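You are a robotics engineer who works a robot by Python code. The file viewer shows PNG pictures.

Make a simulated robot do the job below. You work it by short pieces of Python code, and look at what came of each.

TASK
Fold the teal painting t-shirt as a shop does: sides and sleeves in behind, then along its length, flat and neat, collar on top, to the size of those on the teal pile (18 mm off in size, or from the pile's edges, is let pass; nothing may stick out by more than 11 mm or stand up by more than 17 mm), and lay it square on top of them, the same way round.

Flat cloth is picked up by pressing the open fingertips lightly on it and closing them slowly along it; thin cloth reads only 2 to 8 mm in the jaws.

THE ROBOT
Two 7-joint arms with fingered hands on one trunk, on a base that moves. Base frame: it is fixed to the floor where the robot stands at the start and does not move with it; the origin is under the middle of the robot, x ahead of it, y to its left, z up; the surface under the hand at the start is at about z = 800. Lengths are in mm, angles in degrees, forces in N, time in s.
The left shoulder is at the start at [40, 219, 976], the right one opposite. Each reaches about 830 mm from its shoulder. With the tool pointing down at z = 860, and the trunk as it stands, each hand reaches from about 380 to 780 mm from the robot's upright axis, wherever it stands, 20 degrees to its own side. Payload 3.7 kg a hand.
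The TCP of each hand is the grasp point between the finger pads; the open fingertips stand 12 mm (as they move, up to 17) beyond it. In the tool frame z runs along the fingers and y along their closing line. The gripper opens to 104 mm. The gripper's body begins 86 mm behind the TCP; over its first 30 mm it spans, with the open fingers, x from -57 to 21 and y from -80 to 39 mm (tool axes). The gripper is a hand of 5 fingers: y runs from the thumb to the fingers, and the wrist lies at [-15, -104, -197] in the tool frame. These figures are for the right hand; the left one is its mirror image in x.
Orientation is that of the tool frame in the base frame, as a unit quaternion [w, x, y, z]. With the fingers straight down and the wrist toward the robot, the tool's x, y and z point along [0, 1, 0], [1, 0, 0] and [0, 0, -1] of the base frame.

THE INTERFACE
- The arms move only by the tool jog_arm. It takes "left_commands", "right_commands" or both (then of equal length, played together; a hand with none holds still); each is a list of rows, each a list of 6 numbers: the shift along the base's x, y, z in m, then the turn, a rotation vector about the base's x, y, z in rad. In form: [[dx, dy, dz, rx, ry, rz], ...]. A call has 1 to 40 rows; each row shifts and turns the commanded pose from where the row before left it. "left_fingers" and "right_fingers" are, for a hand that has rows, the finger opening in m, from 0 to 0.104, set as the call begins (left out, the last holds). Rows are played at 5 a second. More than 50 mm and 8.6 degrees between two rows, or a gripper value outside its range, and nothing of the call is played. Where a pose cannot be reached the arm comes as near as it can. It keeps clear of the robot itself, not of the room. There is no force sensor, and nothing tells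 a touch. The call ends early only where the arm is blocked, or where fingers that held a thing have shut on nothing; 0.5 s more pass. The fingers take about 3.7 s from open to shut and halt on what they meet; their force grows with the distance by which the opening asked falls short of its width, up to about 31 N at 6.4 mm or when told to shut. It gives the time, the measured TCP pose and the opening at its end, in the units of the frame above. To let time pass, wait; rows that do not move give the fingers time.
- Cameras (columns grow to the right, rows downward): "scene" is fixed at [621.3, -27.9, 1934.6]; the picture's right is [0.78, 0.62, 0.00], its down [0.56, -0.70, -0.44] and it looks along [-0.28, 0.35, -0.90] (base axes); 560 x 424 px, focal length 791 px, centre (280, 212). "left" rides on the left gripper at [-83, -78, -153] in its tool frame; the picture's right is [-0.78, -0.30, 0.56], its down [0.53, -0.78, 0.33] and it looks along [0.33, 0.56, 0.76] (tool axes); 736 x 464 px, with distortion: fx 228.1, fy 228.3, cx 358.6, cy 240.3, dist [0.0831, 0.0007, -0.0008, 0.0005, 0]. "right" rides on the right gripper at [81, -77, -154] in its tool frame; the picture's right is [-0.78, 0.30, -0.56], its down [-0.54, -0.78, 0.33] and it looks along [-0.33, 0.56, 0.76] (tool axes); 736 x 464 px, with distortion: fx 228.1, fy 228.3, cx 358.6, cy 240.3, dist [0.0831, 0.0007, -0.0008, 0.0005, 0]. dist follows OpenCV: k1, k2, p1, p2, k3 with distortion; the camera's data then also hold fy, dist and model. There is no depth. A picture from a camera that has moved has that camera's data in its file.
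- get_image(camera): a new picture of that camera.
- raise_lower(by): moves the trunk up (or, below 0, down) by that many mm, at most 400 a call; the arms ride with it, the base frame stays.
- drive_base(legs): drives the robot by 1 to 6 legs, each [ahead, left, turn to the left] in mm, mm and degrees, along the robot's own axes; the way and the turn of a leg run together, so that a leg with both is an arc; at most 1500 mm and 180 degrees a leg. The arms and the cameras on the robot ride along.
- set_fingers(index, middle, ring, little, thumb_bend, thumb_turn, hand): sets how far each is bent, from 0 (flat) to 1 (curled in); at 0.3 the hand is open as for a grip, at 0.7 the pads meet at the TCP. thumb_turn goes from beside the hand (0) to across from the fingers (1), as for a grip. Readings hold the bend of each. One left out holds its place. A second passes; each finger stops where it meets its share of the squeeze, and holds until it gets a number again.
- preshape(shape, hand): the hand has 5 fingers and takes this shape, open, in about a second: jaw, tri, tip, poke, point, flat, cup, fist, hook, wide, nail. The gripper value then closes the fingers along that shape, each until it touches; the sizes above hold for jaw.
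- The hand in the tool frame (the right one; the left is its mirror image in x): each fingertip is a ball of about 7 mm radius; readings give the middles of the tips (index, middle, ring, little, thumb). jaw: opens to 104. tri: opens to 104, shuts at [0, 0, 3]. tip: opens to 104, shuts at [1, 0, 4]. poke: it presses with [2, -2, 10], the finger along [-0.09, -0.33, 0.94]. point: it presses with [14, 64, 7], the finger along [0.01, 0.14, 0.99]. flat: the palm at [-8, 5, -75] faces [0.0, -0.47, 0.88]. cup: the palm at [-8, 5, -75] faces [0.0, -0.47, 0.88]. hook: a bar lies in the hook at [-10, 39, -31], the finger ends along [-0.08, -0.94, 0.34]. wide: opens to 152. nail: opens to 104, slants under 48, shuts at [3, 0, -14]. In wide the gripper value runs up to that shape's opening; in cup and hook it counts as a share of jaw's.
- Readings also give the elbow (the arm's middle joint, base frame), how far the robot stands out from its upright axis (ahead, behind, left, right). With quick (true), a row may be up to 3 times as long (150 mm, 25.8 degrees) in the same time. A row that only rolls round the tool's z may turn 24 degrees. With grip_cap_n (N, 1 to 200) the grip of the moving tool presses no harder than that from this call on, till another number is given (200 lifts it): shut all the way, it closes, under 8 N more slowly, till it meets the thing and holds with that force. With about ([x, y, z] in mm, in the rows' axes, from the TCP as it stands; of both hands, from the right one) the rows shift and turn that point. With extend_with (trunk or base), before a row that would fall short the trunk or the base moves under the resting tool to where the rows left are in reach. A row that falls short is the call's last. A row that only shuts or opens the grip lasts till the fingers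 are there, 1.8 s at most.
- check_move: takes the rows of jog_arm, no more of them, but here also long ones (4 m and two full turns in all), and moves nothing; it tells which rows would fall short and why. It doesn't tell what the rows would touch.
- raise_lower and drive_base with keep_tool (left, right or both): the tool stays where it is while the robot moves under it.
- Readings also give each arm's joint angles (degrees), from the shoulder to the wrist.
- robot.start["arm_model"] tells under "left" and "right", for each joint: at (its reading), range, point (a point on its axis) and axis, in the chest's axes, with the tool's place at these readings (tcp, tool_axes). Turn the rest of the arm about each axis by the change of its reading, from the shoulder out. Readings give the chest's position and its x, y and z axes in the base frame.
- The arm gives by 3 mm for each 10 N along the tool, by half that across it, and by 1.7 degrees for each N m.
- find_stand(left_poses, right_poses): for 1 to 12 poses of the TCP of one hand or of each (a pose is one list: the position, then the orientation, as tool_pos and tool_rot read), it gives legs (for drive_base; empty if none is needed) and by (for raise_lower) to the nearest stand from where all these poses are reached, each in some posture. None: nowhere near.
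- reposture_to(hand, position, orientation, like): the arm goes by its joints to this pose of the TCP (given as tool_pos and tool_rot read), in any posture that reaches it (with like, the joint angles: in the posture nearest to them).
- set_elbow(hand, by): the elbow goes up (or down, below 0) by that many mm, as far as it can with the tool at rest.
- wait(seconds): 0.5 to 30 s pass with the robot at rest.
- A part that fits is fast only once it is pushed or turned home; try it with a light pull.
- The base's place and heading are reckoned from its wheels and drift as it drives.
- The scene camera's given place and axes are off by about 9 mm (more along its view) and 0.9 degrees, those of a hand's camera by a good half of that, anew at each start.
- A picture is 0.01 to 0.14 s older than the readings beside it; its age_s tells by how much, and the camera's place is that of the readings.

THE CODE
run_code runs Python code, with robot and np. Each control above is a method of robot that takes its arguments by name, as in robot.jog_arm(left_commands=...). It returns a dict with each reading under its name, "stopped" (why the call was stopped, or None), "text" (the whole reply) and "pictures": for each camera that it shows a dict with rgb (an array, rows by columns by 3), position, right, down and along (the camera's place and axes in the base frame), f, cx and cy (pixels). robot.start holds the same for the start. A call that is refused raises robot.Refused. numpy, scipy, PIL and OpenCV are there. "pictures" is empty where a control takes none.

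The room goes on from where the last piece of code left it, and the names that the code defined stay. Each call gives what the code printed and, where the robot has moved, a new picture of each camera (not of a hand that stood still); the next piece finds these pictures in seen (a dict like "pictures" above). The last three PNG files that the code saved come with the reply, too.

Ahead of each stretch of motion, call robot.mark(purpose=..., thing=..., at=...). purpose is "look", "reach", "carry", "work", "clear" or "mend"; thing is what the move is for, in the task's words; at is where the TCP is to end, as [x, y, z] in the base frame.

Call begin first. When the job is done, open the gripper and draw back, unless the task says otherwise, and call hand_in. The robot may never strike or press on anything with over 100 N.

Request:
begin()

```text
The code runs in /workdir/runs/start0.
t: 0.0
left_tool_pos: [289.0, 446.1, 1056.3]
left_tool_rot: [-0.002, 0.71, 0.705, -0.002]
left_width: 103.7
left_shape: jaw
left_bend: [0.3, 0.3, 0.3, 0.3, 0.3, 0.97]
left_fingertips: [[-5.5, 57.8, 2.9], [11.0, 58.9, 3.9], [28.4, 59.5, 0.0], [42.8, 57.0, -18.5], [0.5, -58.7, 2.3]]
left_joint angles: [48.6, 107.1, 0.3, 106.9, 109.9, -96.8, 15.9]
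left_elbow: [-17.0, 521.7, 1052.9]
right_tool_pos: [419.4, 42.5, 1016.6]
right_tool_rot: [-0.002, 0.708, 0.706, -0.003]
right_width: 103.7
right_shape: jaw
right_bend: [0.3, 0.3, 0.3, 0.3, 0.3, 0.97]
right_fingertips: [[5.8, 57.9, 3.1], [-11.2, 59.1, 4.3], [-28.3, 59.1, 0.0], [-42.8, 57.2, -18.8], [-0.3, -58.4, 1.8]]
right_joint angles: [124.2, 11.2, -82.2, 95.6, 88.4, -97.5, 84.2]
right_elbow: [299.0, -260.9, 1154.9]
trunk travel left (down, up): [-213.0, 258.0]
robot x, y, heading: [-3.6, -0.2, 0.0]
stands out: [500.0, 430.0, 590.0, 320.0]
chest position: [-0.1, 2.2, 975.6]
chest axes: [[1.0, 0.0, 0.0], [0.0, 1.0, -0.0021], [0.0, 0.0021, 1.0]]
at 0 s; pictures: scene, right, left
```

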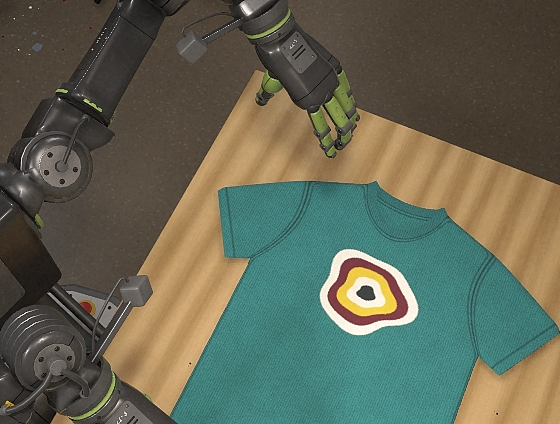

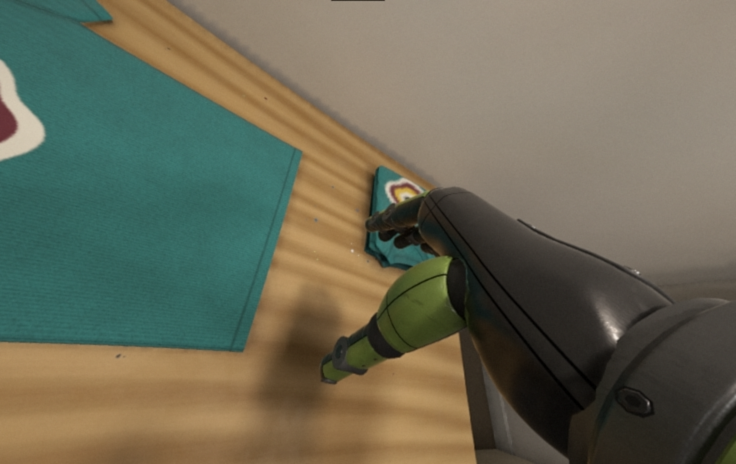

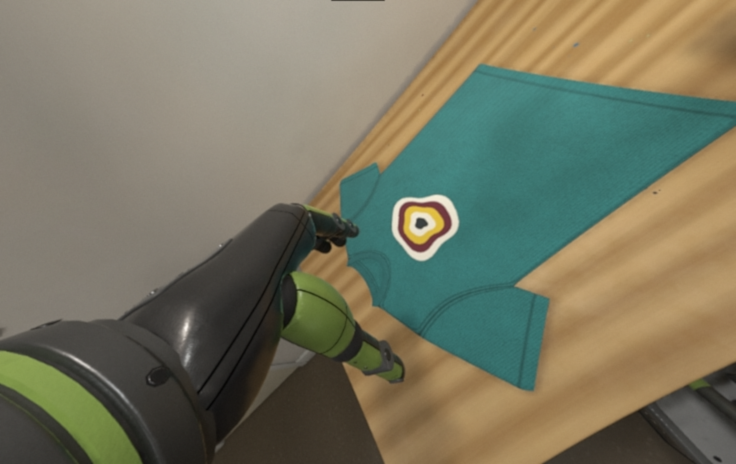

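```python
import json, os
s=robot.start
for k,v in s.items():
    if k not in('pictures','text'): print(k, v)
for c,p in s['pictures'].items():
    print(c,{k:v for k,v in p.items() if k!='rgb'})
from PIL import Image
for c,p in s['pictures'].items():
    im=Image.fromarray(p['rgb']); im=im.resize((im.width*2,im.height*2),Image.LANCZOS); im.save(f'st_{c}.png')
print(os.getcwd(), os.listdir('.'))
print([m for m in dir(robot) if not m.startswith('_')])
```

```text
stopped None
t 0.0
left_tool_pos [289.0, 446.1, 1056.3]
left_tool_rot [-0.002, 0.71, 0.705, -0.002]
left_width 103.7
left_shape jaw
left_bend [0.3, 0.3, 0.3, 0.3, 0.3, 0.97]
left_fingertips [[-5.5, 57.8, 2.9], [11.0, 58.9, 3.9], [28.4, 59.5, 0.0], [42.8, 57.0, -18.5], [0.5, -58.7, 2.3]]
left_joint angles [48.6, 107.1, 0.3, 106.9, 109.9, -96.8, 15.9]
left_elbow [-17.0, 521.7, 1052.9]
right_tool_pos [419.4, 42.5, 1016.6]
right_tool_rot [-0.002, 0.708, 0.706, -0.003]
right_width 103.7
right_shape jaw
right_bend [0.3, 0.3, 0.3, 0.3, 0.3, 0.97]
right_fingertips [[5.8, 57.9, 3.1], [-11.2, 59.1, 4.3], [-28.3, 59.1, 0.0], [-42.8, 57.2, -18.8], [-0.3, -58.4, 1.8]]
right_joint angles [124.2, 11.2, -82.2, 95.6, 88.4, -97.5, 84.2]
right_elbow [299.0, -260.9, 1154.9]
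trunk travel left (down, up) [-213.0, 258.0]
robot x, y, heading [-3.6, -0.2, 0.0]
stands out [500.0, 430.0, 590.0, 320.0]
chest position [-0.1, 2.2, 975.6]
chest axes [[1.0, 0.0, 0.0], [0.0, 1.0, -0.0021], [0.0, 0.0021, 1.0]]
arm_model {'left': {'at': [48.61, 107.08, 0.3, 106.87, 109.93, -96.83, 15.94], 'range': [[-66.0, 170.0], [-23.0, 147.0], [-147.0, 147.0], [2.0, 144.0], [-164.0, 164.0], [-115.0, 115.0], [-172.0, 172.0]], 'point': [[40.0, 148.5, 0.9], [40.0, 217.0, 1.1], [19.0, 308.0, 19.7], [-16.7, 520.1, 78.4], [47.8, 512.1, 148.7], [185.8, 456.3, 281.0], [218.6, 456.2, 236.9]], 'axis': [[0.0, -1.0, -0.0021], [0.6612, -0.0016, 0.7502], [0.2203, -0.9555, -0.1962], [0.7206, 0.295, -0.6274], [-0.693, 0.2803, -0.6642], [-0.2268, -0.9593, -0.1682], [-0.5971, 0.0005, 0.8022]], 'slides': [False, False, False, False, False, False, False], 'tcp': [289.0, 441.4, 83.1], 'tool_axes': [[0.0068, 1.0, 0.0044], [1.0, -0.0068, -0.0059], [-0.0059, 0.0045, -1.0]]}, 'right': {'at': [124.19, 11.23, -82.21, 95.6, 88.39, -97.51, 84.18], 'range': [[-66.0, 170.0], [-23.0, 147.0], [-147.0, 147.0], [2.0, 144.0], [-164.0, 164.0], [-115.0, 115.0], [-172.0, 172.0]], 'point': [[40.0, -152.7, 0.3], [40.0, -221.2, 0.1], [117.2, -239.9, 52.5], [299.0, -264.0, 179.3], [315.7, -173.6, 206.4], [316.5, 22.7, 239.8], [349.3, 22.8, 195.6]], 'axis': [[0.0, -1.0, -0.0021], [0.5619, 0.0018, -0.8272], [0.8113, -0.196, 0.5508], [-0.5786, -0.1346, 0.8044], [0.004, 0.9858, 0.1678], [0.799, -0.104, 0.5923], [0.5957, 0.0017, -0.8032]], 'slides': [False, False, False, False, False, False, False], 'tcp': [419.5, 38.1, 41.8], 'tool_axes': [[0.0011, 1.0, 0.0029], [1.0, -0.001, -0.0077], [-0.0077, 0.0029, -1.0]]}}
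scene {'position': array([ 621.3,  -27.9, 1934.6]), 'right': array([0.7819, 0.6234, 0.    ]), 'down': array([ 0.5593, -0.7015, -0.4418]), 'along': array([-0.2754,  0.3455, -0.8971]), 'f': 791.2, 'cx': 280.0, 'cy': 212.0, 'age_s': 0.046}
right {'position': array([ 343.2,  123.7, 1171.2]), 'right': array([ 0.2987, -0.7767,  0.5546]), 'down': array([-0.7801, -0.5334, -0.3269]), 'along': array([ 0.5497, -0.335 , -0.7652]), 'f': 228.1, 'cx': 358.6, 'cy': 240.3, 'fy': 228.3, 'dist': array([ 0.0831,  0.0007, -0.0008,  0.0005,  0.    ]), 'model': 'radial', 'age_s': 0.038}
left {'position': array([ 211.2,  363.3, 1209.5]), 'right': array([-0.3048, -0.7728, -0.5566]), 'down': array([-0.7747,  0.5411, -0.3272]), 'along': array([ 0.5541,  0.3314, -0.7636]), 'f': 228.1, 'cx': 358.6, 'cy': 240.3, 'fy': 228.3, 'dist': array([ 0.0831,  0.0007, -0.0008,  0.0005,  0.    ]), 'model': 'radial', 'age_s': 0.024}
/workdir/runs/start0 ['now.json', 'st_left.png', '.link', 'st_scene.png', '.new', '.mark', '.shown', 'printed.txt', 'pics', 'st_right.png']
['Refused', 'start']
at 0 s; pictures: st_scene.png, st_right.png, st_left.png
```

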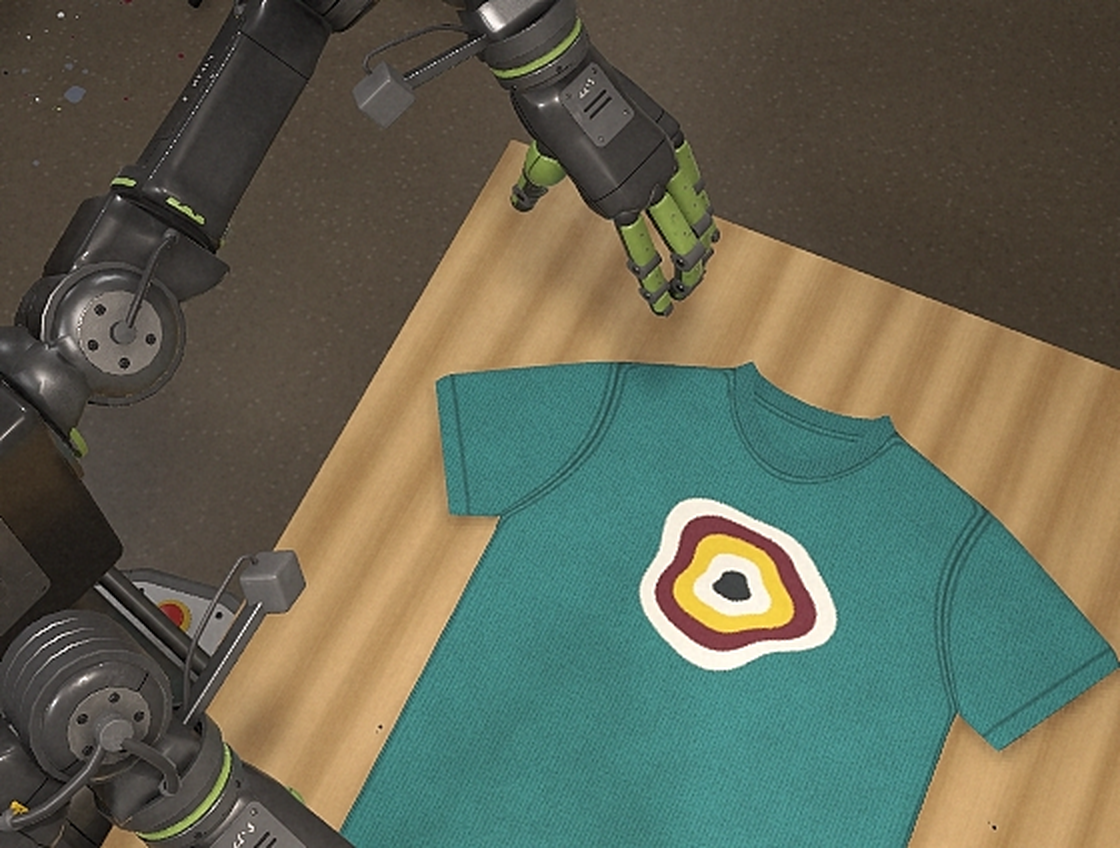

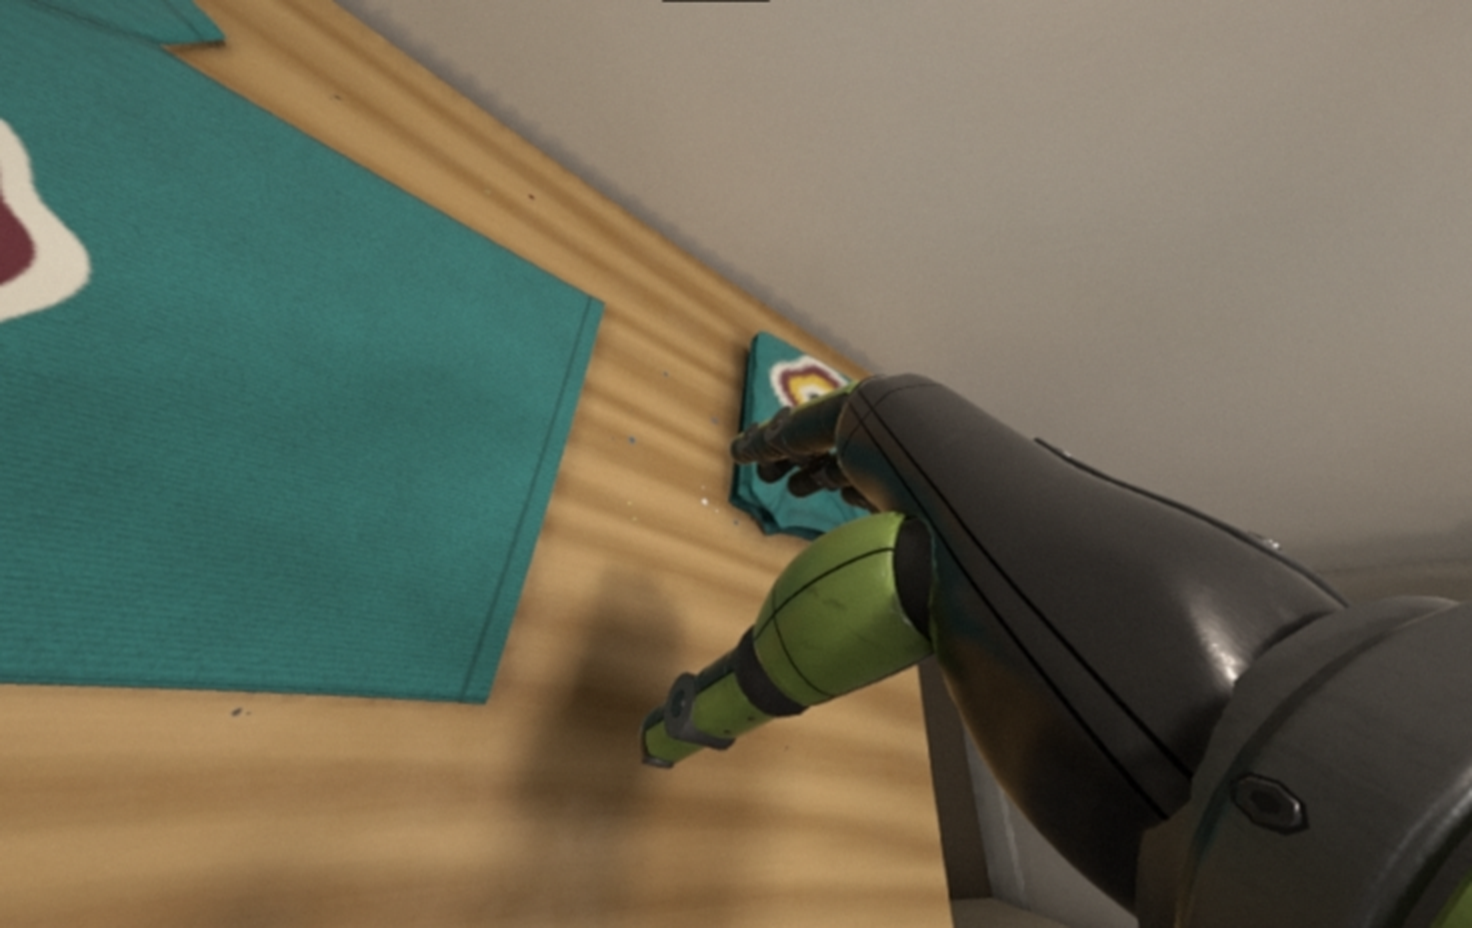

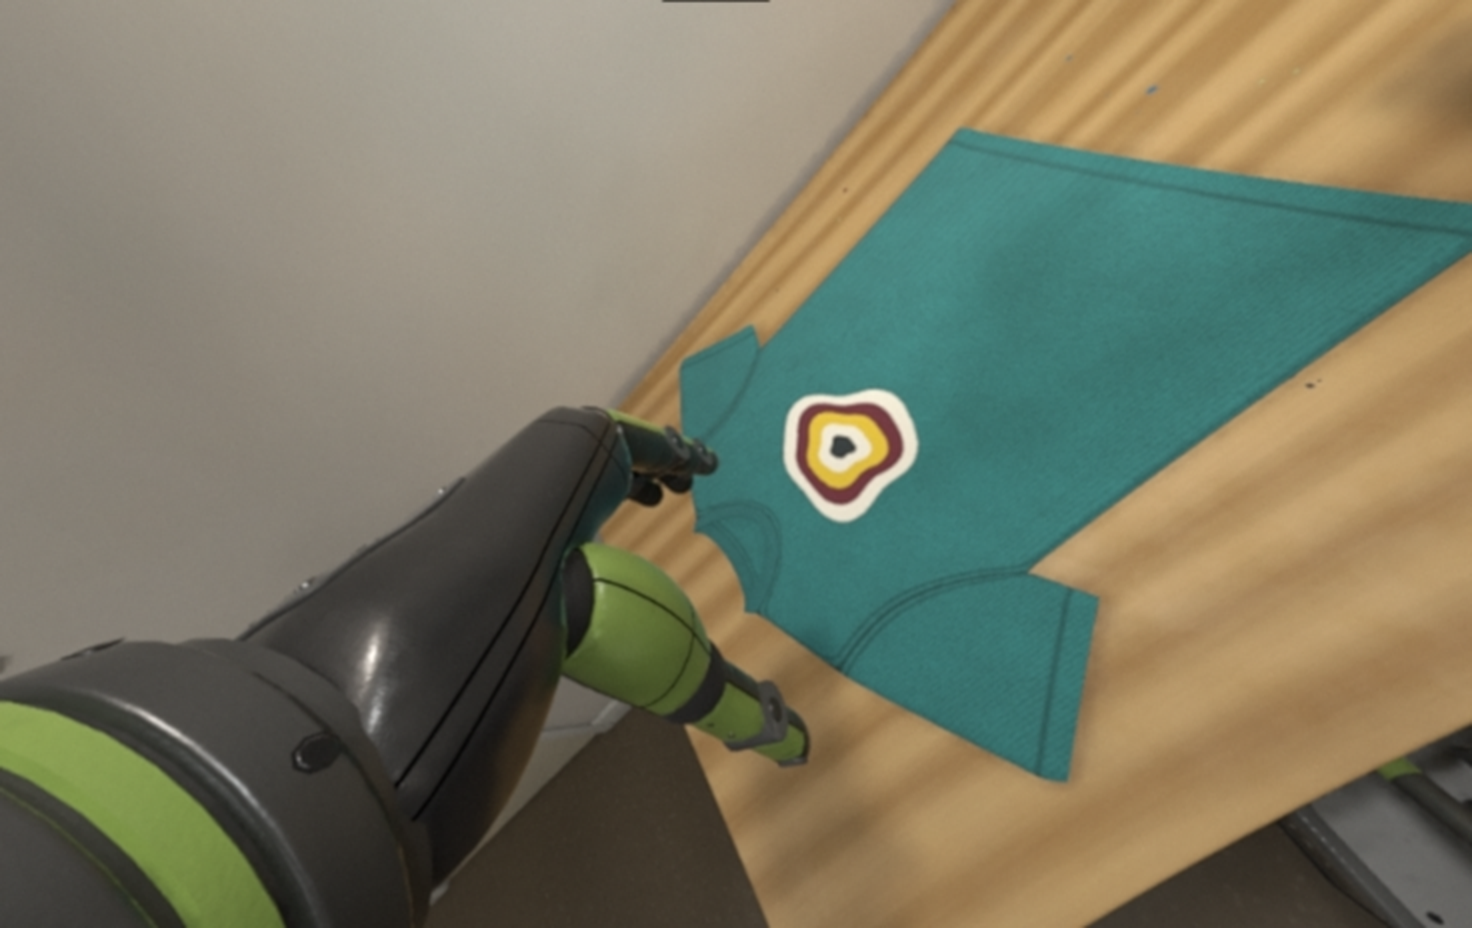

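```python
import cv2
from PIL import Image, ImageDraw
from scipy.spatial.transform import Rotation as Rot
def proj(p,P):
    P=np.asarray(P,float); d=P-np.array(p['position'])
    x=d@np.array(p['right']); y=d@np.array(p['down']); z=d@np.array(p['along'])
    zz=np.where(z>1,z,np.nan)
    x=x/zz;y=y/zz
    if 'dist' in p:
        k1,k2,p1,p2,k3=p['dist']; r2=x*x+y*y; f=1+k1*r2+k2*r2*r2+k3*r2**3
        x,y=x*f+2*p1*x*y+p2*(r2+2*x*x), y*f+p1*(r2+2*y*y)+2*p2*x*y
    return np.stack([p['f']*x+p['cx'],p.get('fy',p['f'])*y+p['cy']],-1)
def ray(p,u,v):
    if 'dist' in p:
        K=np.array([[p['f'],0,p['cx']],[0,p['fy'],p['cy']],[0,0,1]])
        x,y=cv2.undistortPointsIter(np.array([[[u,v]]],float),K,np.array(p['dist']),None,None,(3,100,1e-9))[0,0]
    else: x,y=(u-p['cx'])/p['f'],(v-p['cy'])/p['f']
    d=x*np.array(p['right'])+y*np.array(p['down'])+np.array(p['along'])
    return d/np.linalg.norm(d)
def bp(p,u,v,z=800):
    d=ray(p,u,v); o=np.array(p['position']); return o+d*(z-o[2])/d[2]
def ortho(p,x0=100,x1=1000,y0=-700,y1=700,z=800,res=1.0,grid=100,name=None):
    # up = +x, left = +y
    xs=np.arange(x1,x0,-res); ys=np.arange(y1,y0,-res)
    X,Y=np.meshgrid(xs,ys,indexing='ij')
    uv=proj(p,np.stack([X,Y,np.full_like(X,z)],-1)); uv=np.nan_to_num(uv,nan=-100).astype(np.float32)
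    im=cv2.remap(p['rgb'],uv[...,0],uv[...,1],cv2.INTER_CUBIC)
    if name:
        I=Image.fromarray(im); D=ImageDraw.Draw(I,'RGBA')
        if grid:
            for x in np.arange(np.ceil(x0/grid)*grid,x1,grid):
                D.line([(0,(x1-x)/res),(I.width,(x1-x)/res)],fill=(255,255,255,70)); D.text((2,(x1-x)/res),f'{x:.0f}',fill=(255,255,0))
            for y in np.arange(np.ceil(y0/grid)*grid,y1,grid):
                D.line([((y1-y)/res,0),((y1-y)/res,I.height)],fill=(255,255,255,70)); D.text(((y1-y)/res+2,2),f'{y:.0f}',fill=(255,255,0))
        I.save(name)
    return im
S0=robot.start['pictures']
for c in S0: ortho(S0[c],x0=50,x1=1050,y0=-700,y1=800,name=f'o_{c}.png')
```

```text
at 0 s; pictures: o_scene.png, o_right.png, o_left.png
```

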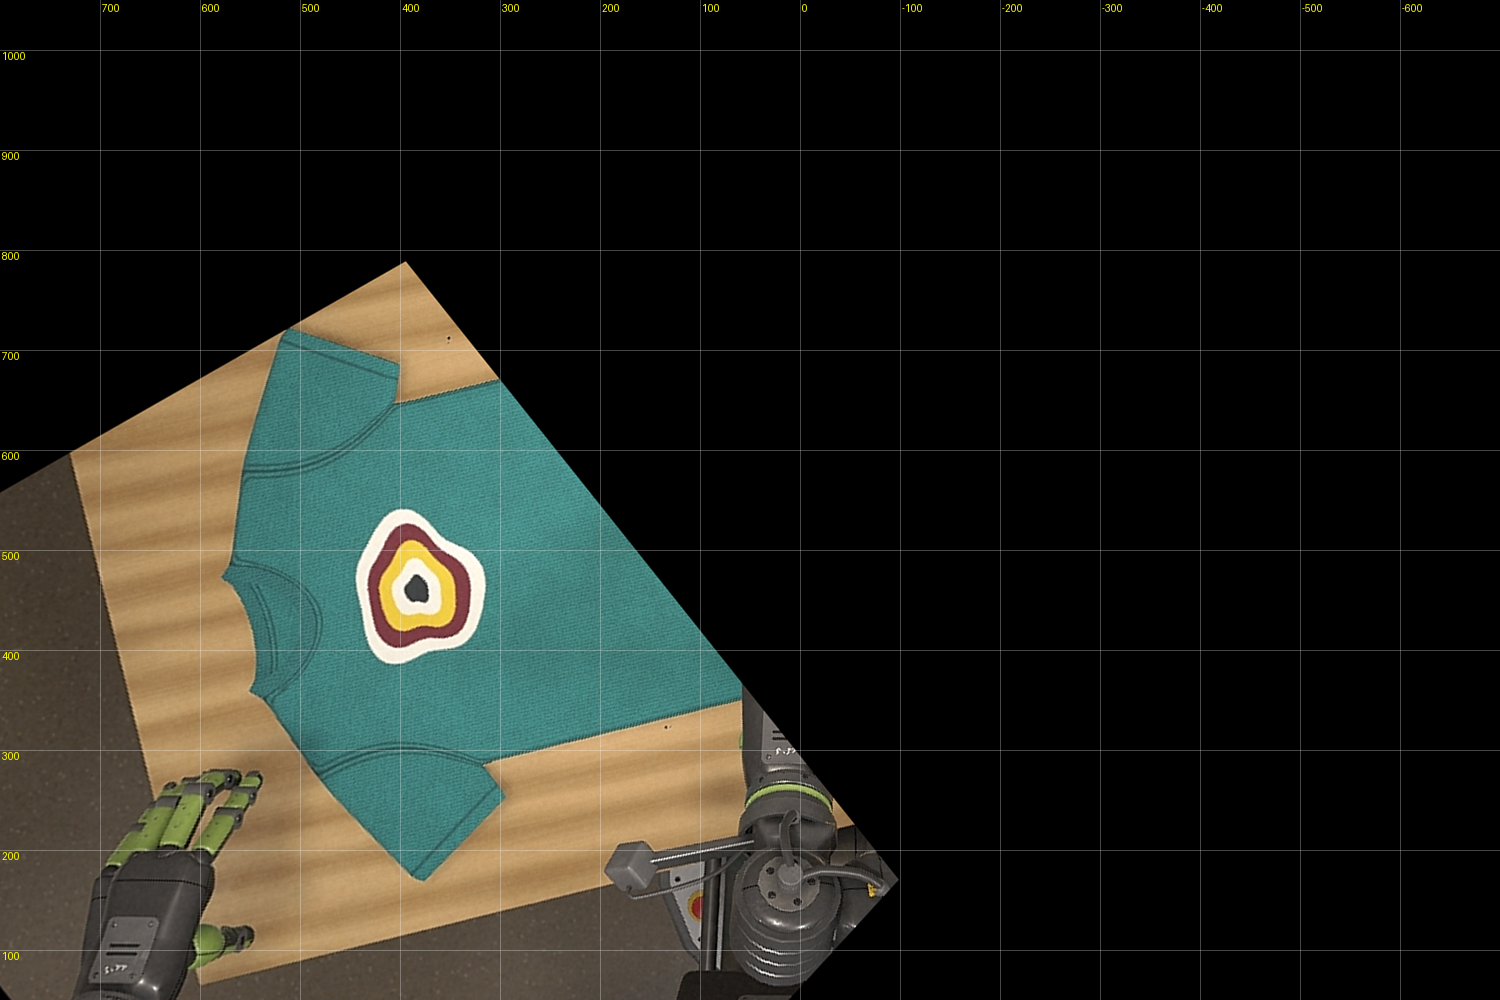

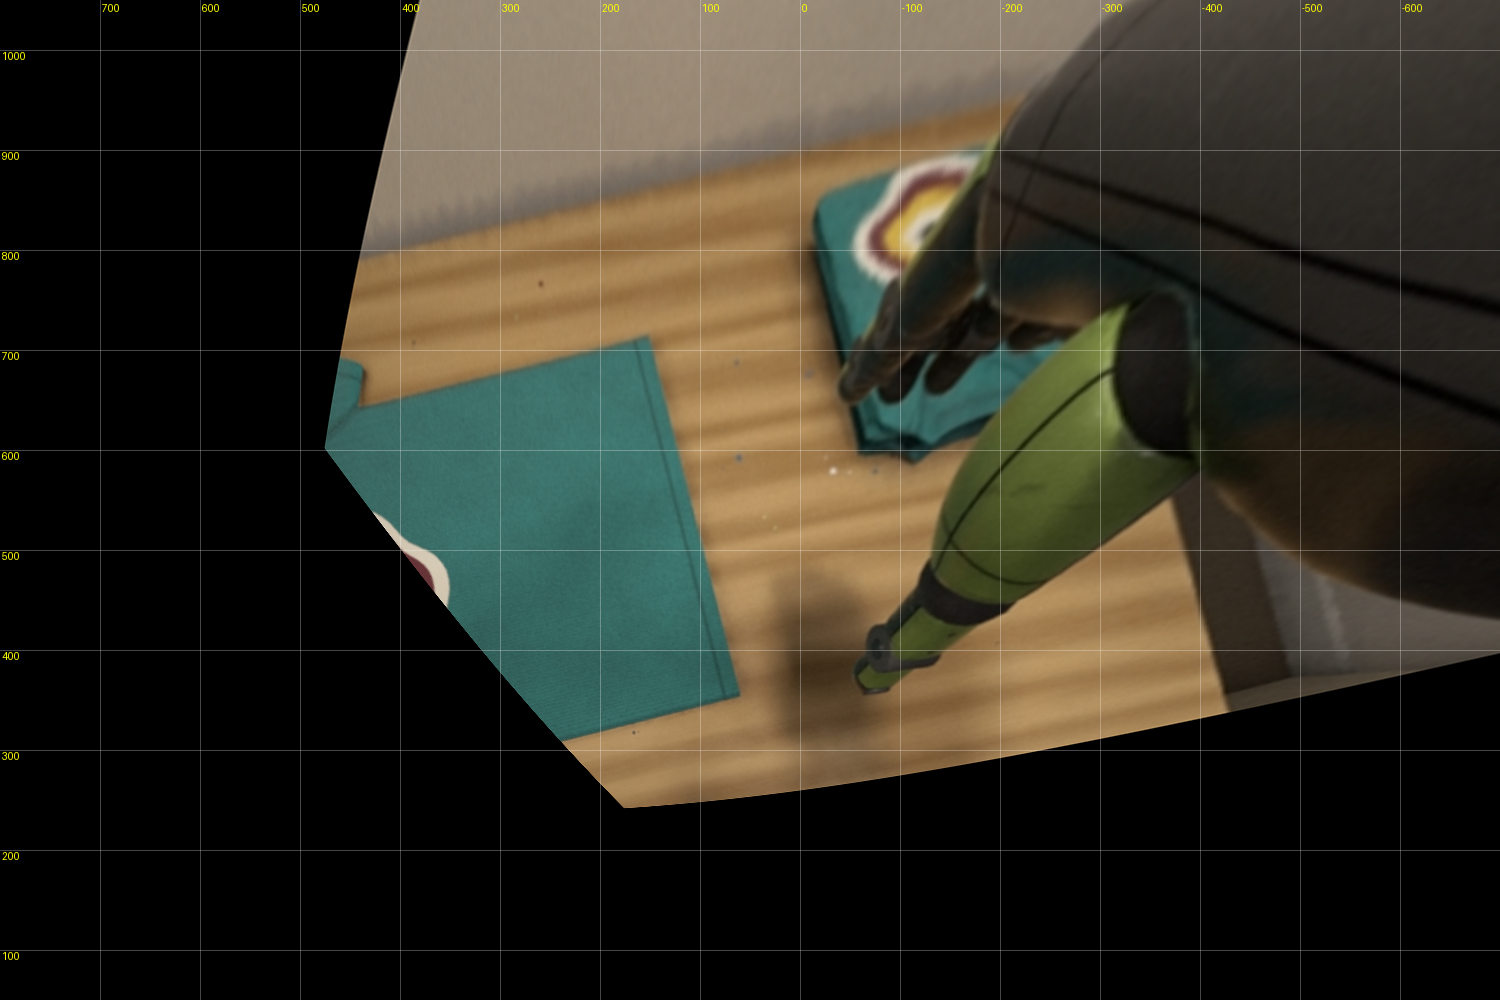

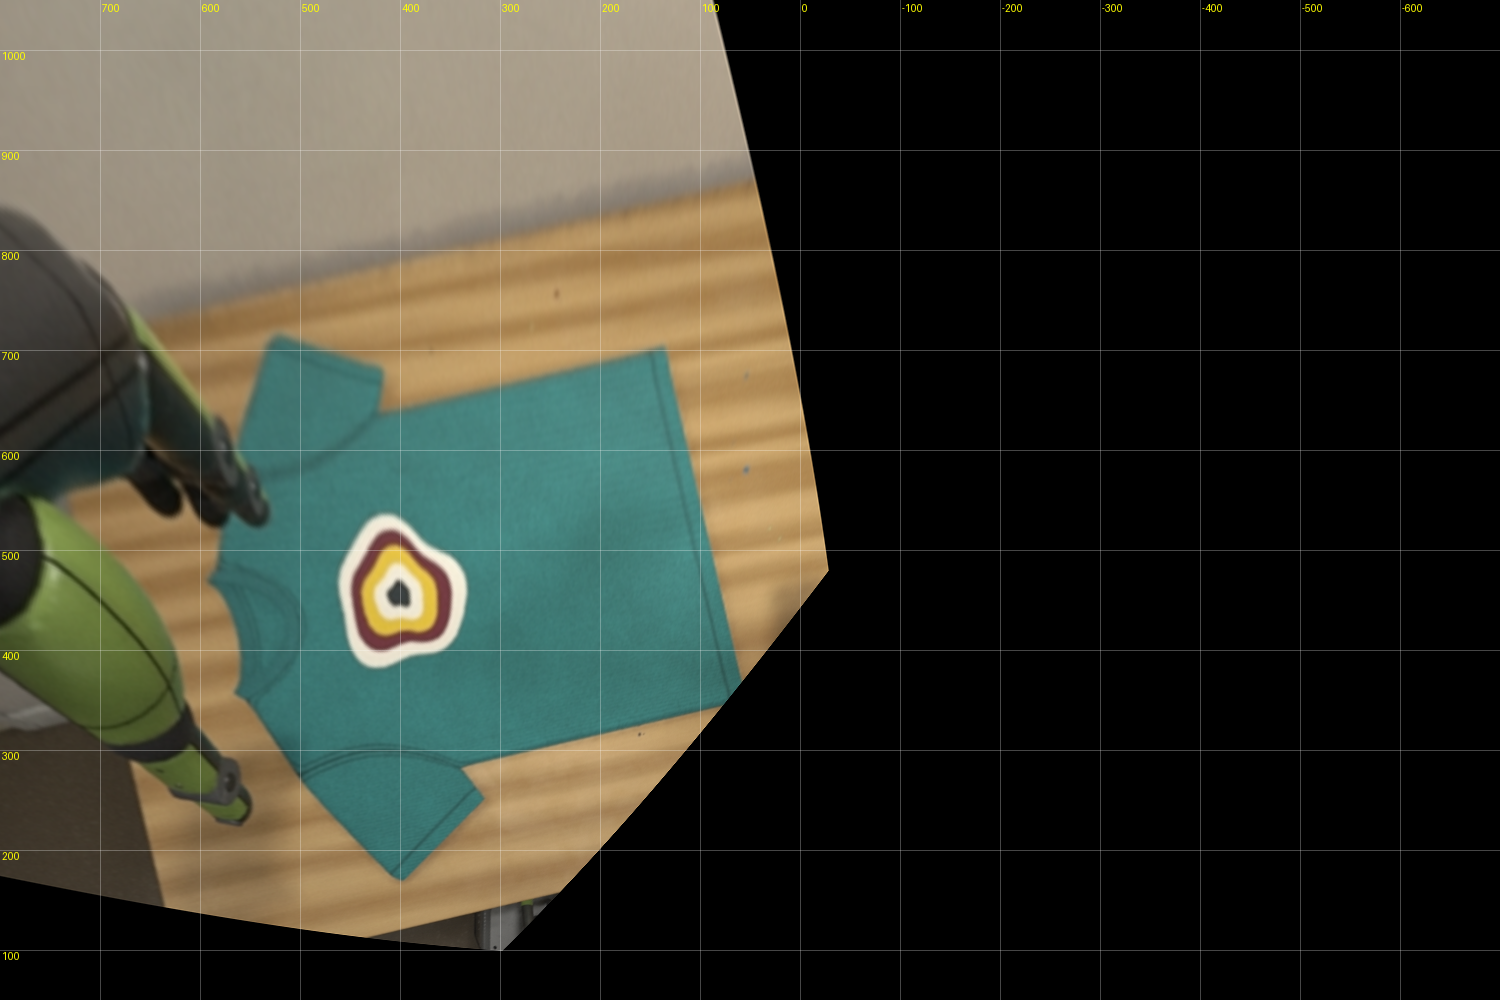

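```python
import time
print(os.cpu_count())
def crop(p,box,k,name,step=20):
    im=Image.fromarray(p['rgb']).crop(box); im=im.resize((im.width*k,im.height*k),Image.BICUBIC)
    D=ImageDraw.Draw(im,'RGBA')
    if step:
        for x in range((box[0]//step+1)*step,box[2],step):
            X=(x-box[0]+.5)*k; D.line([(X,0),(X,8)],fill=(255,255,0)); D.text((X+2,8),str(x),fill=(255,255,0))
        for y in range((box[1]//step+1)*step,box[3],step):
            Y=(y-box[1]+.5)*k; D.line([(0,Y),(8,Y)],fill=(255,255,0)); D.text((10,Y-4),str(y),fill=(255,255,0))
    im.save(name)
crop(S0['right'],(330,140,480,290),7,'c1.png')
crop(S0['scene'],(330,160,560,400),5,'c2.png')
crop(S0['left'],(560,300,736,464),6,'c3.png')
```

```text
2
at 0 s; pictures: c1.png, c2.png, c3.png
```

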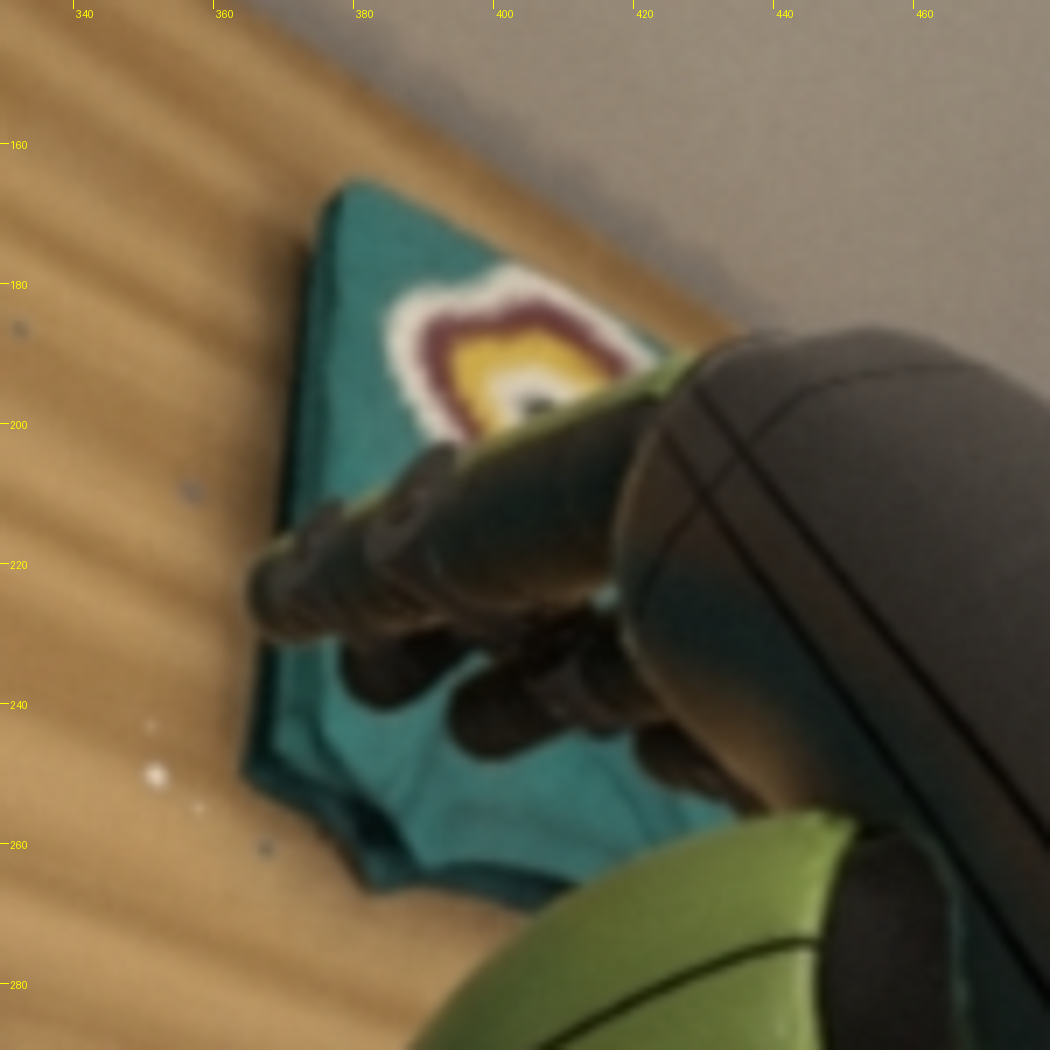

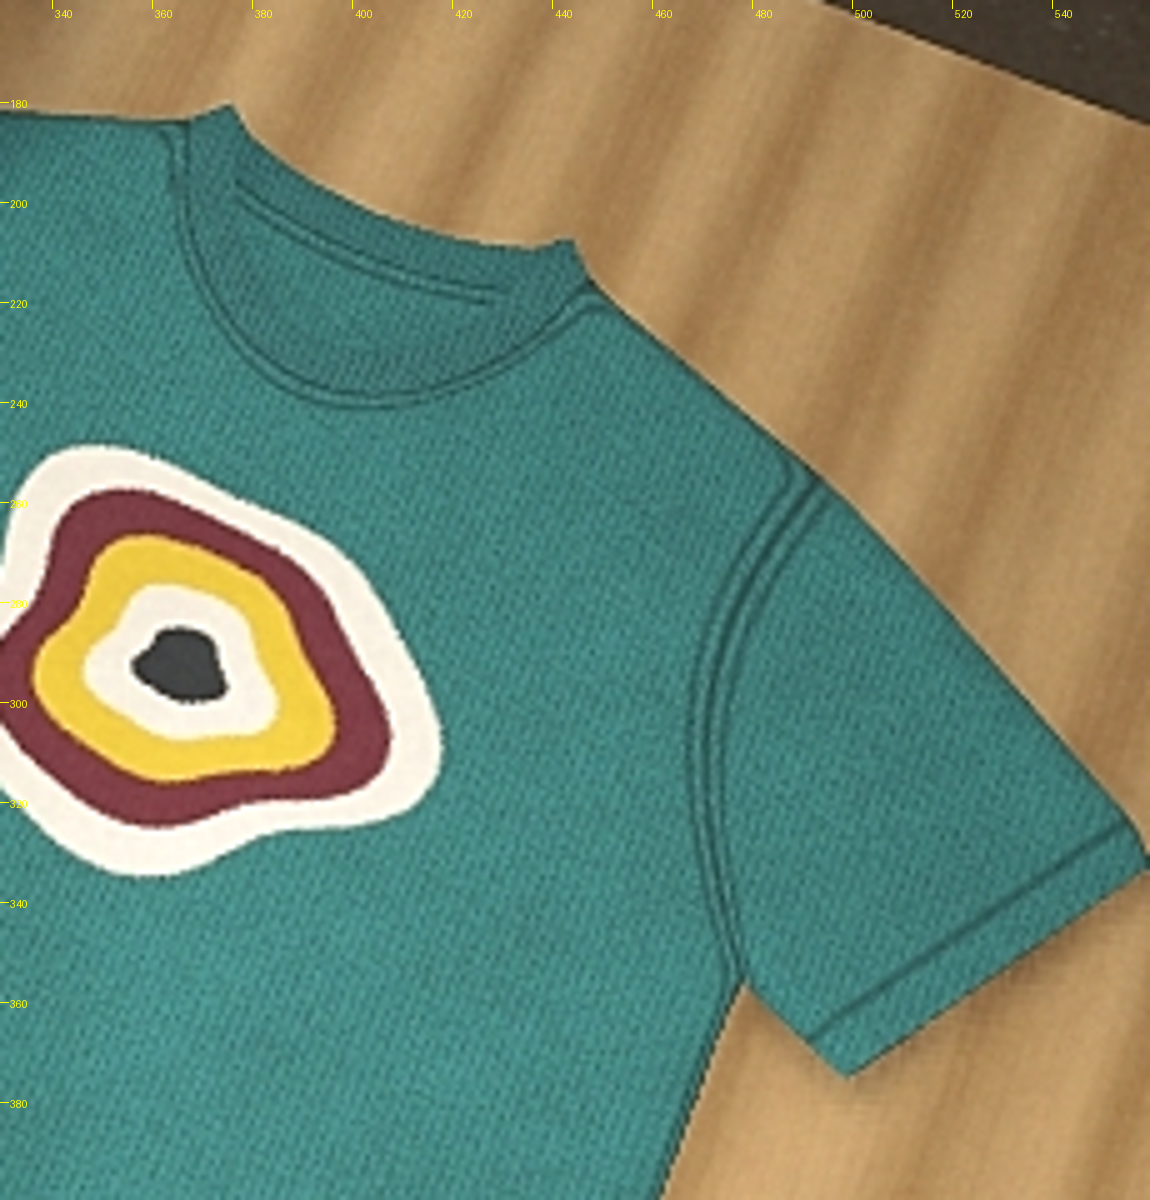

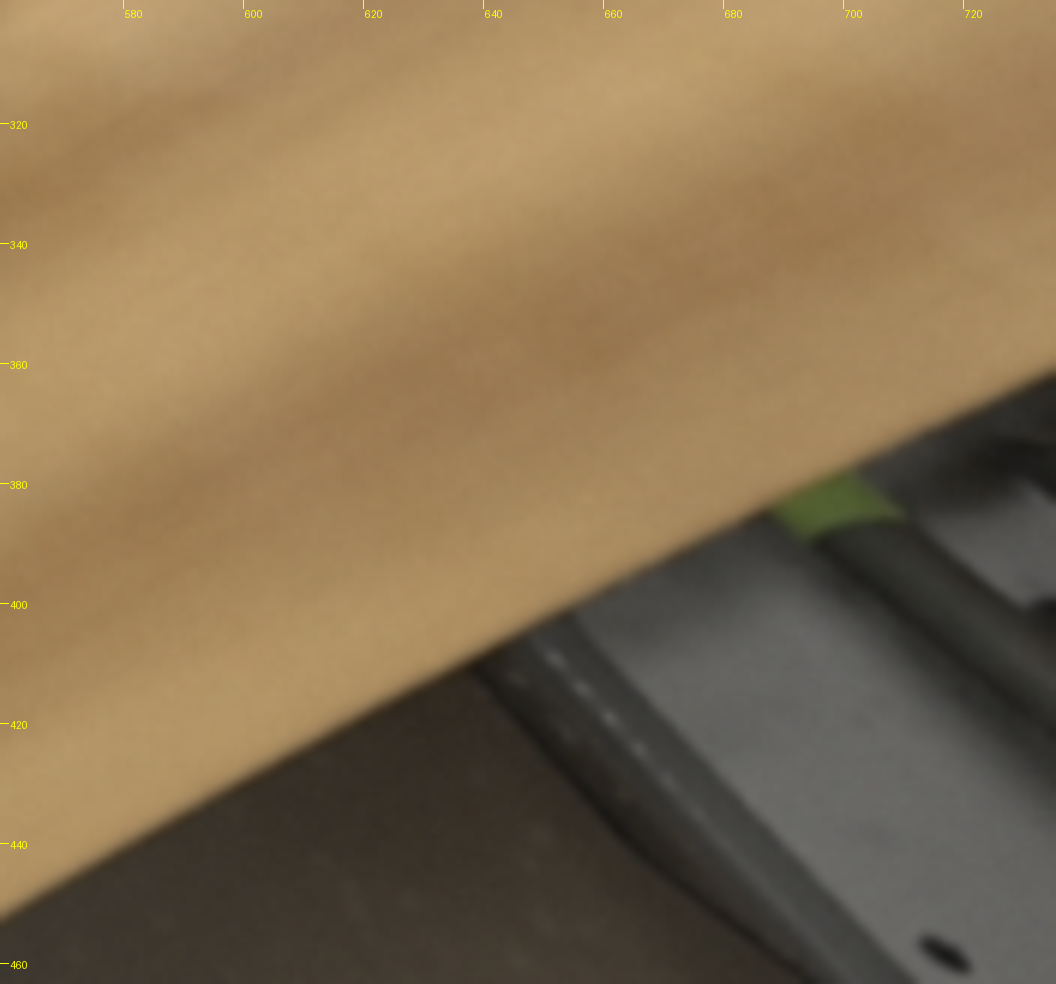

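```python
R0=np.array([[0,1,0],[1,0,0],[0,0,-1.]]).T
def q2R(q): return Rot.from_quat([q[1],q[2],q[3],q[0]]).as_matrix()
def R2q(R): q=Rot.from_matrix(R).as_quat(); return [q[3],q[0],q[1],q[2]]
def Rz(a): return Rot.from_euler('z',a,degrees=True).as_matrix()
def ori(yaw,pitch=0,roll=0):
    # pitch>0: fingers point forward (along tool y); roll about the closing line
    return Rz(yaw)@Rot.from_euler('y',-pitch,degrees=True).as_matrix()@Rot.from_euler('x',roll,degrees=True).as_matrix()@R0
ST=robot.start
CAM={}
for h in('left','right'):
    R=q2R(ST[h+'_tool_rot']); t=np.array(ST[h+'_tool_pos']); p=S0[h]
    CAM[h]=(R.T@(p['position']-t), R.T@np.stack([p['right'],p['down'],p['along']],1))
    print(h,CAM[h])
def simcam(h,t,R):
    p=dict(S0[h]); c,M=CAM[h]; p['position']=np.array(t)+R@c; A=R@M; p['right'],p['down'],p['along']=A[:,0],A[:,1],A[:,2]; return p
pile=np.array([bp(S0['right'],*uv,835) for uv in[(380,165),(376,244)]]); print(pile)
TH=14.0
U=np.array([np.cos(np.radians(TH)),np.sin(np.radians(TH)),0]); V=np.array([-U[1],U[0],0])
pq=np.array([pile[0],pile[1]-U*25,pile[1]-V*220-U*25,pile[0]-V*220])
im=Image.fromarray(S0['right']['rgb']).resize((1472,928)); D=ImageDraw.Draw(im)
for t,yaw,col in[((600,-205,1000),0,'red'),((620,-240,1000),0,'yellow'),((640,-205,990),0,'blue'),((640,-230,970),0,'white')]:
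    p=simcam('right',t,ori(yaw)); 
    pts=np.concatenate([np.linspace(pq[i],pq[(i+1)%4],10) for i in range(4)])
    D.line([tuple(x) for x in proj(p,pts)*2],fill=col,width=2)
im.save('c1.png')
```

```text
left (array([ -83.35080494,  -78.07779746, -152.75935605]), array([[-0.7749236 ,  0.53561822,  0.3353228 ],
       [-0.29617935, -0.77664237,  0.55605239],
       [ 0.55829888,  0.33158542,  0.76046176]]))
right (array([  80.76420593,  -77.5209217 , -154.17097567]), array([[-0.77664262, -0.53513455, -0.33235612],
       [ 0.29697132, -0.77625462,  0.55604337],
       [-0.55560779,  0.33315906,  0.76176198]]))
[[804.03565247  -5.33767821 835.        ]
 [601.66140395 -62.28900475 835.        ]]
at 0 s; pictures: c1.png
```

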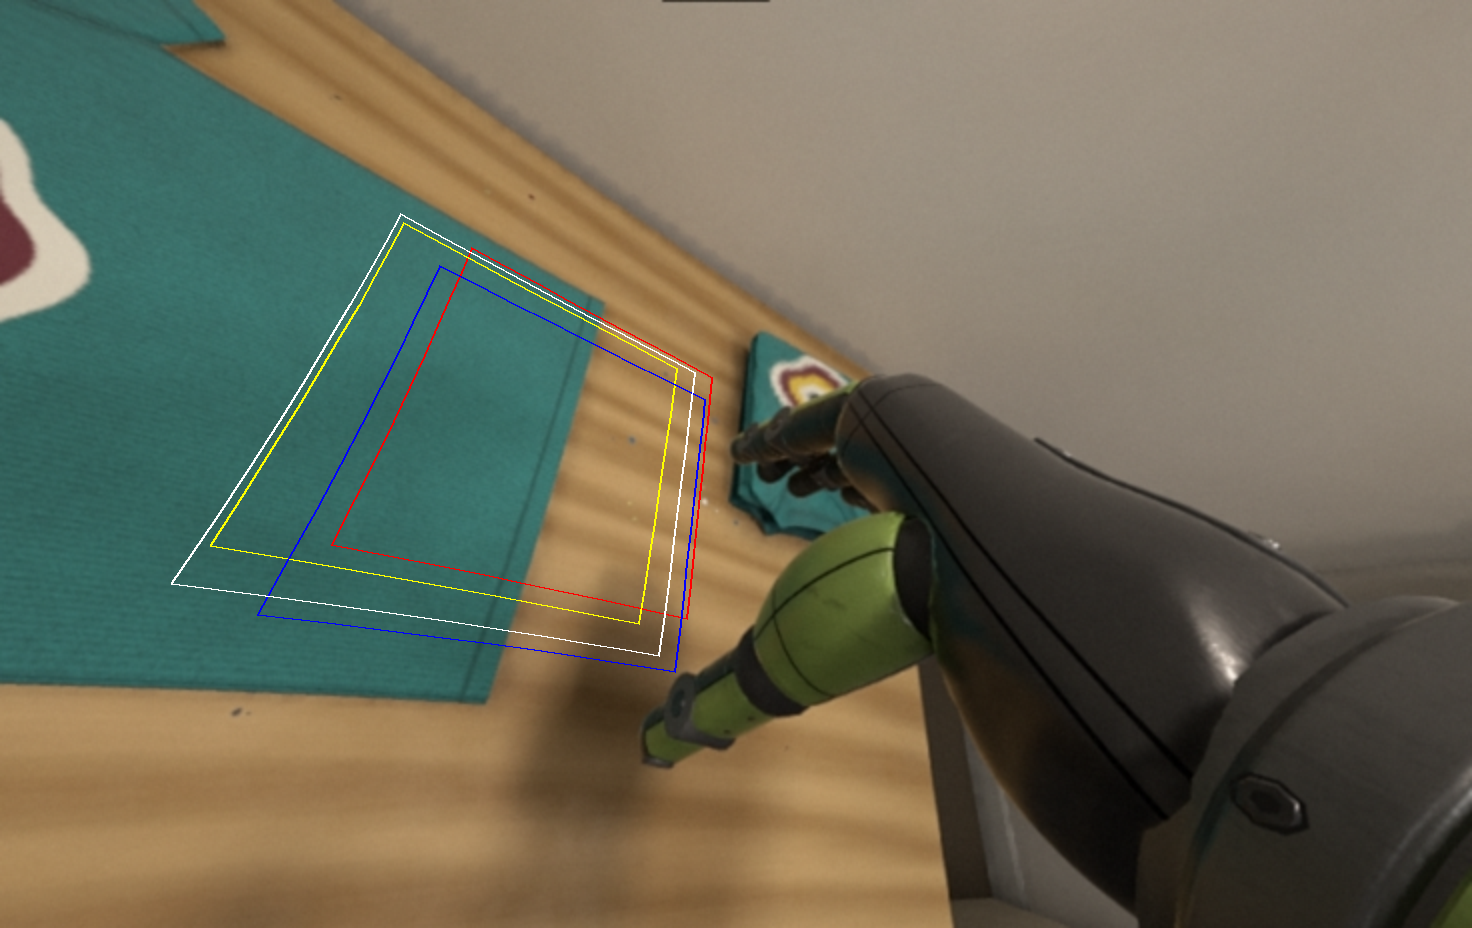

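```python
from scipy.spatial.transform import Slerp
LOG=[]  # (tag, result)
CUR={h:[np.array(ST[h+'_tool_pos'],float),q2R(ST[h+'_tool_rot'])] for h in('left','right')}
LAST=[ST]
def sync(r):
    for h in('left','right'): CUR[h]=[np.array(r[h+'_tool_pos'],float),q2R(r[h+'_tool_rot'])]
def ease(n,k=0.5):
    s=np.linspace(0,1,n+1)[1:]; return (1-k)*s+k*(0.5-0.5*np.cos(np.pi*s))
def line(a,b,n,k=0.7):
    s=ease(n,k); sl=Slerp([0,1],Rot.from_matrix([a[1],b[1]]))
    return [(np.array(a[0])+(np.array(b[0])-np.array(a[0]))*x, sl(min(x,1)).as_matrix()) for x in s]
def rows(start,poses):
    out=[];p,R=start
    for q,Q in poses:
        out.append([float(x) for x in np.r_[(np.array(q)-p)/1000,Rot.from_matrix(Q@R.T).as_rotvec()]]); p,R=np.array(q,float),Q
    return out
def show(r):
    print('t',r['t'],'stopped',r['stopped'],'base',r.get('robot x, y, heading'),'chest',r.get('chest position'))
    for h in('left','right'):
        print(' ',h,r[h+'_tool_pos'],r[h+'_tool_rot'],'w',r[h+'_width'],'j',r[h+'_joint angles'],'elb',r[h+'_elbow'])
def chk(L=None,R=None,start=None):
    kw={}; st=start or CUR
    if L: kw['left_commands']=rows(st['left'],L)
    if R: kw['right_commands']=rows(st['right'],R)
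    r=robot.check_move(**kw); print(r['text']); return r
def go(L=None,R=None,lf=None,rf=None,tag='',**kw):
    if L: kw['left_commands']=rows(CUR['left'],L)
    if R: kw['right_commands']=rows(CUR['right'],R)
    if lf is not None: kw['left_fingers']=lf/1000
    if rf is not None: kw['right_fingers']=rf/1000
    r=robot.jog_arm(**kw)
    if L: CUR['left']=[np.array(L[-1][0],float),L[-1][1]]
    if R: CUR['right']=[np.array(R[-1][0],float),R[-1][1]]
    LOG.append((tag,r)); LAST[0]=r; show(r)
    for h in('left','right'): print('   err',h,np.round(np.array(r[h+'_tool_pos'])-CUR[h][0],1),end='')
    print()
    return r
L=line(CUR['left'],((590,225,1000),ori(0)),12); R=line(CUR['right'],((630,-210,990),ori(0)),12)
chk(L,R);
```

```text
every row is in reach
left fingertips at the last pose, as now bent (base frame): [[648.0, 217.0, 998.0], [649.0, 234.0, 997.0], [650.0, 251.0, 1001.0], [647.0, 266.0, 1020.0], [531.0, 223.0, 999.0]]
right fingertips at the last pose, as now bent (base frame): [[688.0, -205.0, 988.0], [689.0, -222.0, 987.0], [689.0, -239.0, 991.0], [687.0, -254.0, 1010.0], [571.0, -211.0, 989.0]]
at 0 s; pictures: scene
```

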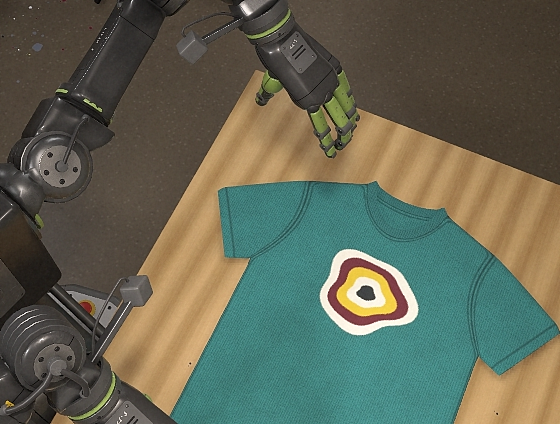

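```python
robot.mark(purpose="reach",thing="teal painting t-shirt (hands out to working spread, passing over the teal pile)",at=[630,-210,990])
r=go(L,R,tag='pre')
P1=r['pictures']; print(P1.keys())
```

```text
t 3.5 stopped None base [-3.6, -0.2, 0.0] chest [2.0, -0.1, 975.1]
  left [590.3, 223.8, 1000.8] [-0.001, 0.708, 0.706, 0.001] w 103.7 j [-42.9, 145.3, 55.3, 78.8, 105.0, -63.8, 37.9] elb [232.1, 386.1, 1165.9]
  right [630.5, -210.8, 990.3] [-0.003, 0.706, 0.708, -0.001] w 103.7 j [111.8, 33.0, -86.2, 67.4, 80.3, -81.0, 34.7] elb [297.0, -374.9, 1079.9]
   err left [ 0.3 -1.2  0.8]   err right [ 0.5 -0.8  0.3]
dict_keys([])
at 4 s; pictures: scene, right, left
```

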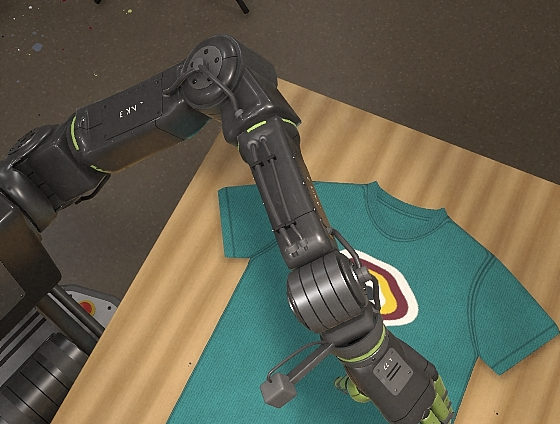

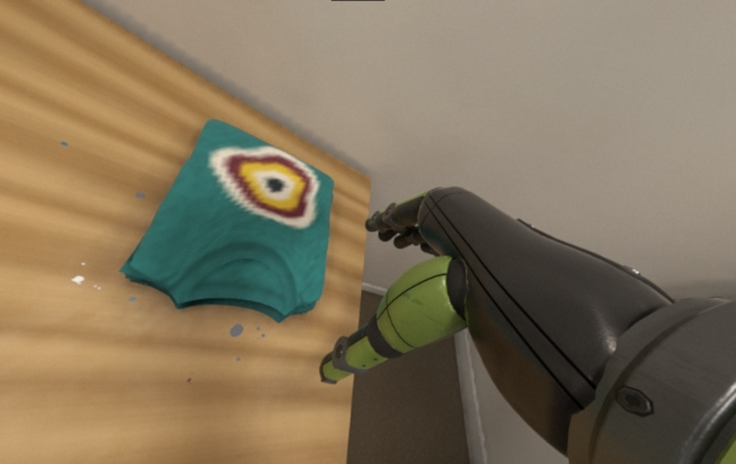

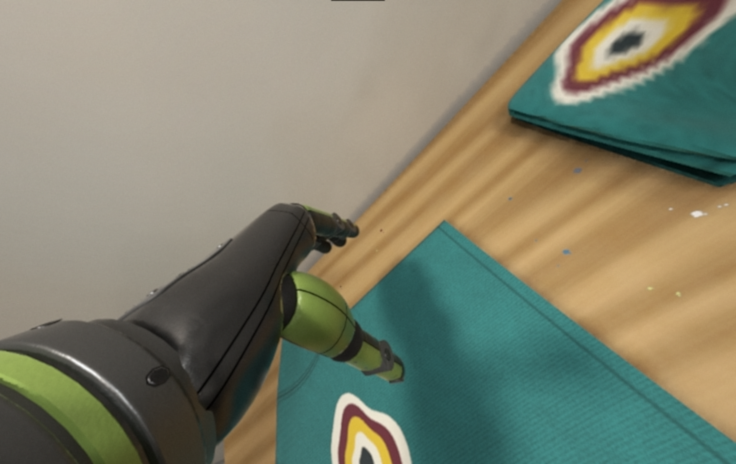

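```python
P1={k:dict(v) for k,v in seen.items()}
print({k:(v.keys()) for k,v in P1.items()})
ortho(P1['right'],x0=480,x1=950,y0=-400,y1=200,z=800,res=0.5,grid=50,name='c1.png')
ortho(P1['left'],x0=430,x1=900,y0=-150,y1=450,z=800,res=0.5,grid=50,name='c2.png')
crop(P1['right'],(100,100,360,350),5,'c3.png')
```

```text
{'scene': dict_keys(['position', 'right', 'down', 'along', 'f', 'cx', 'cy', 'age_s', 'rgb']), 'right': dict_keys(['position', 'right', 'down', 'along', 'f', 'cx', 'cy', 'fy', 'dist', 'model', 'age_s', 'rgb']), 'left': dict_keys(['position', 'right', 'down', 'along', 'f', 'cx', 'cy', 'fy', 'dist', 'model', 'age_s', 'rgb'])}
at 4 s; pictures: c1.png, c2.png, c3.png
```

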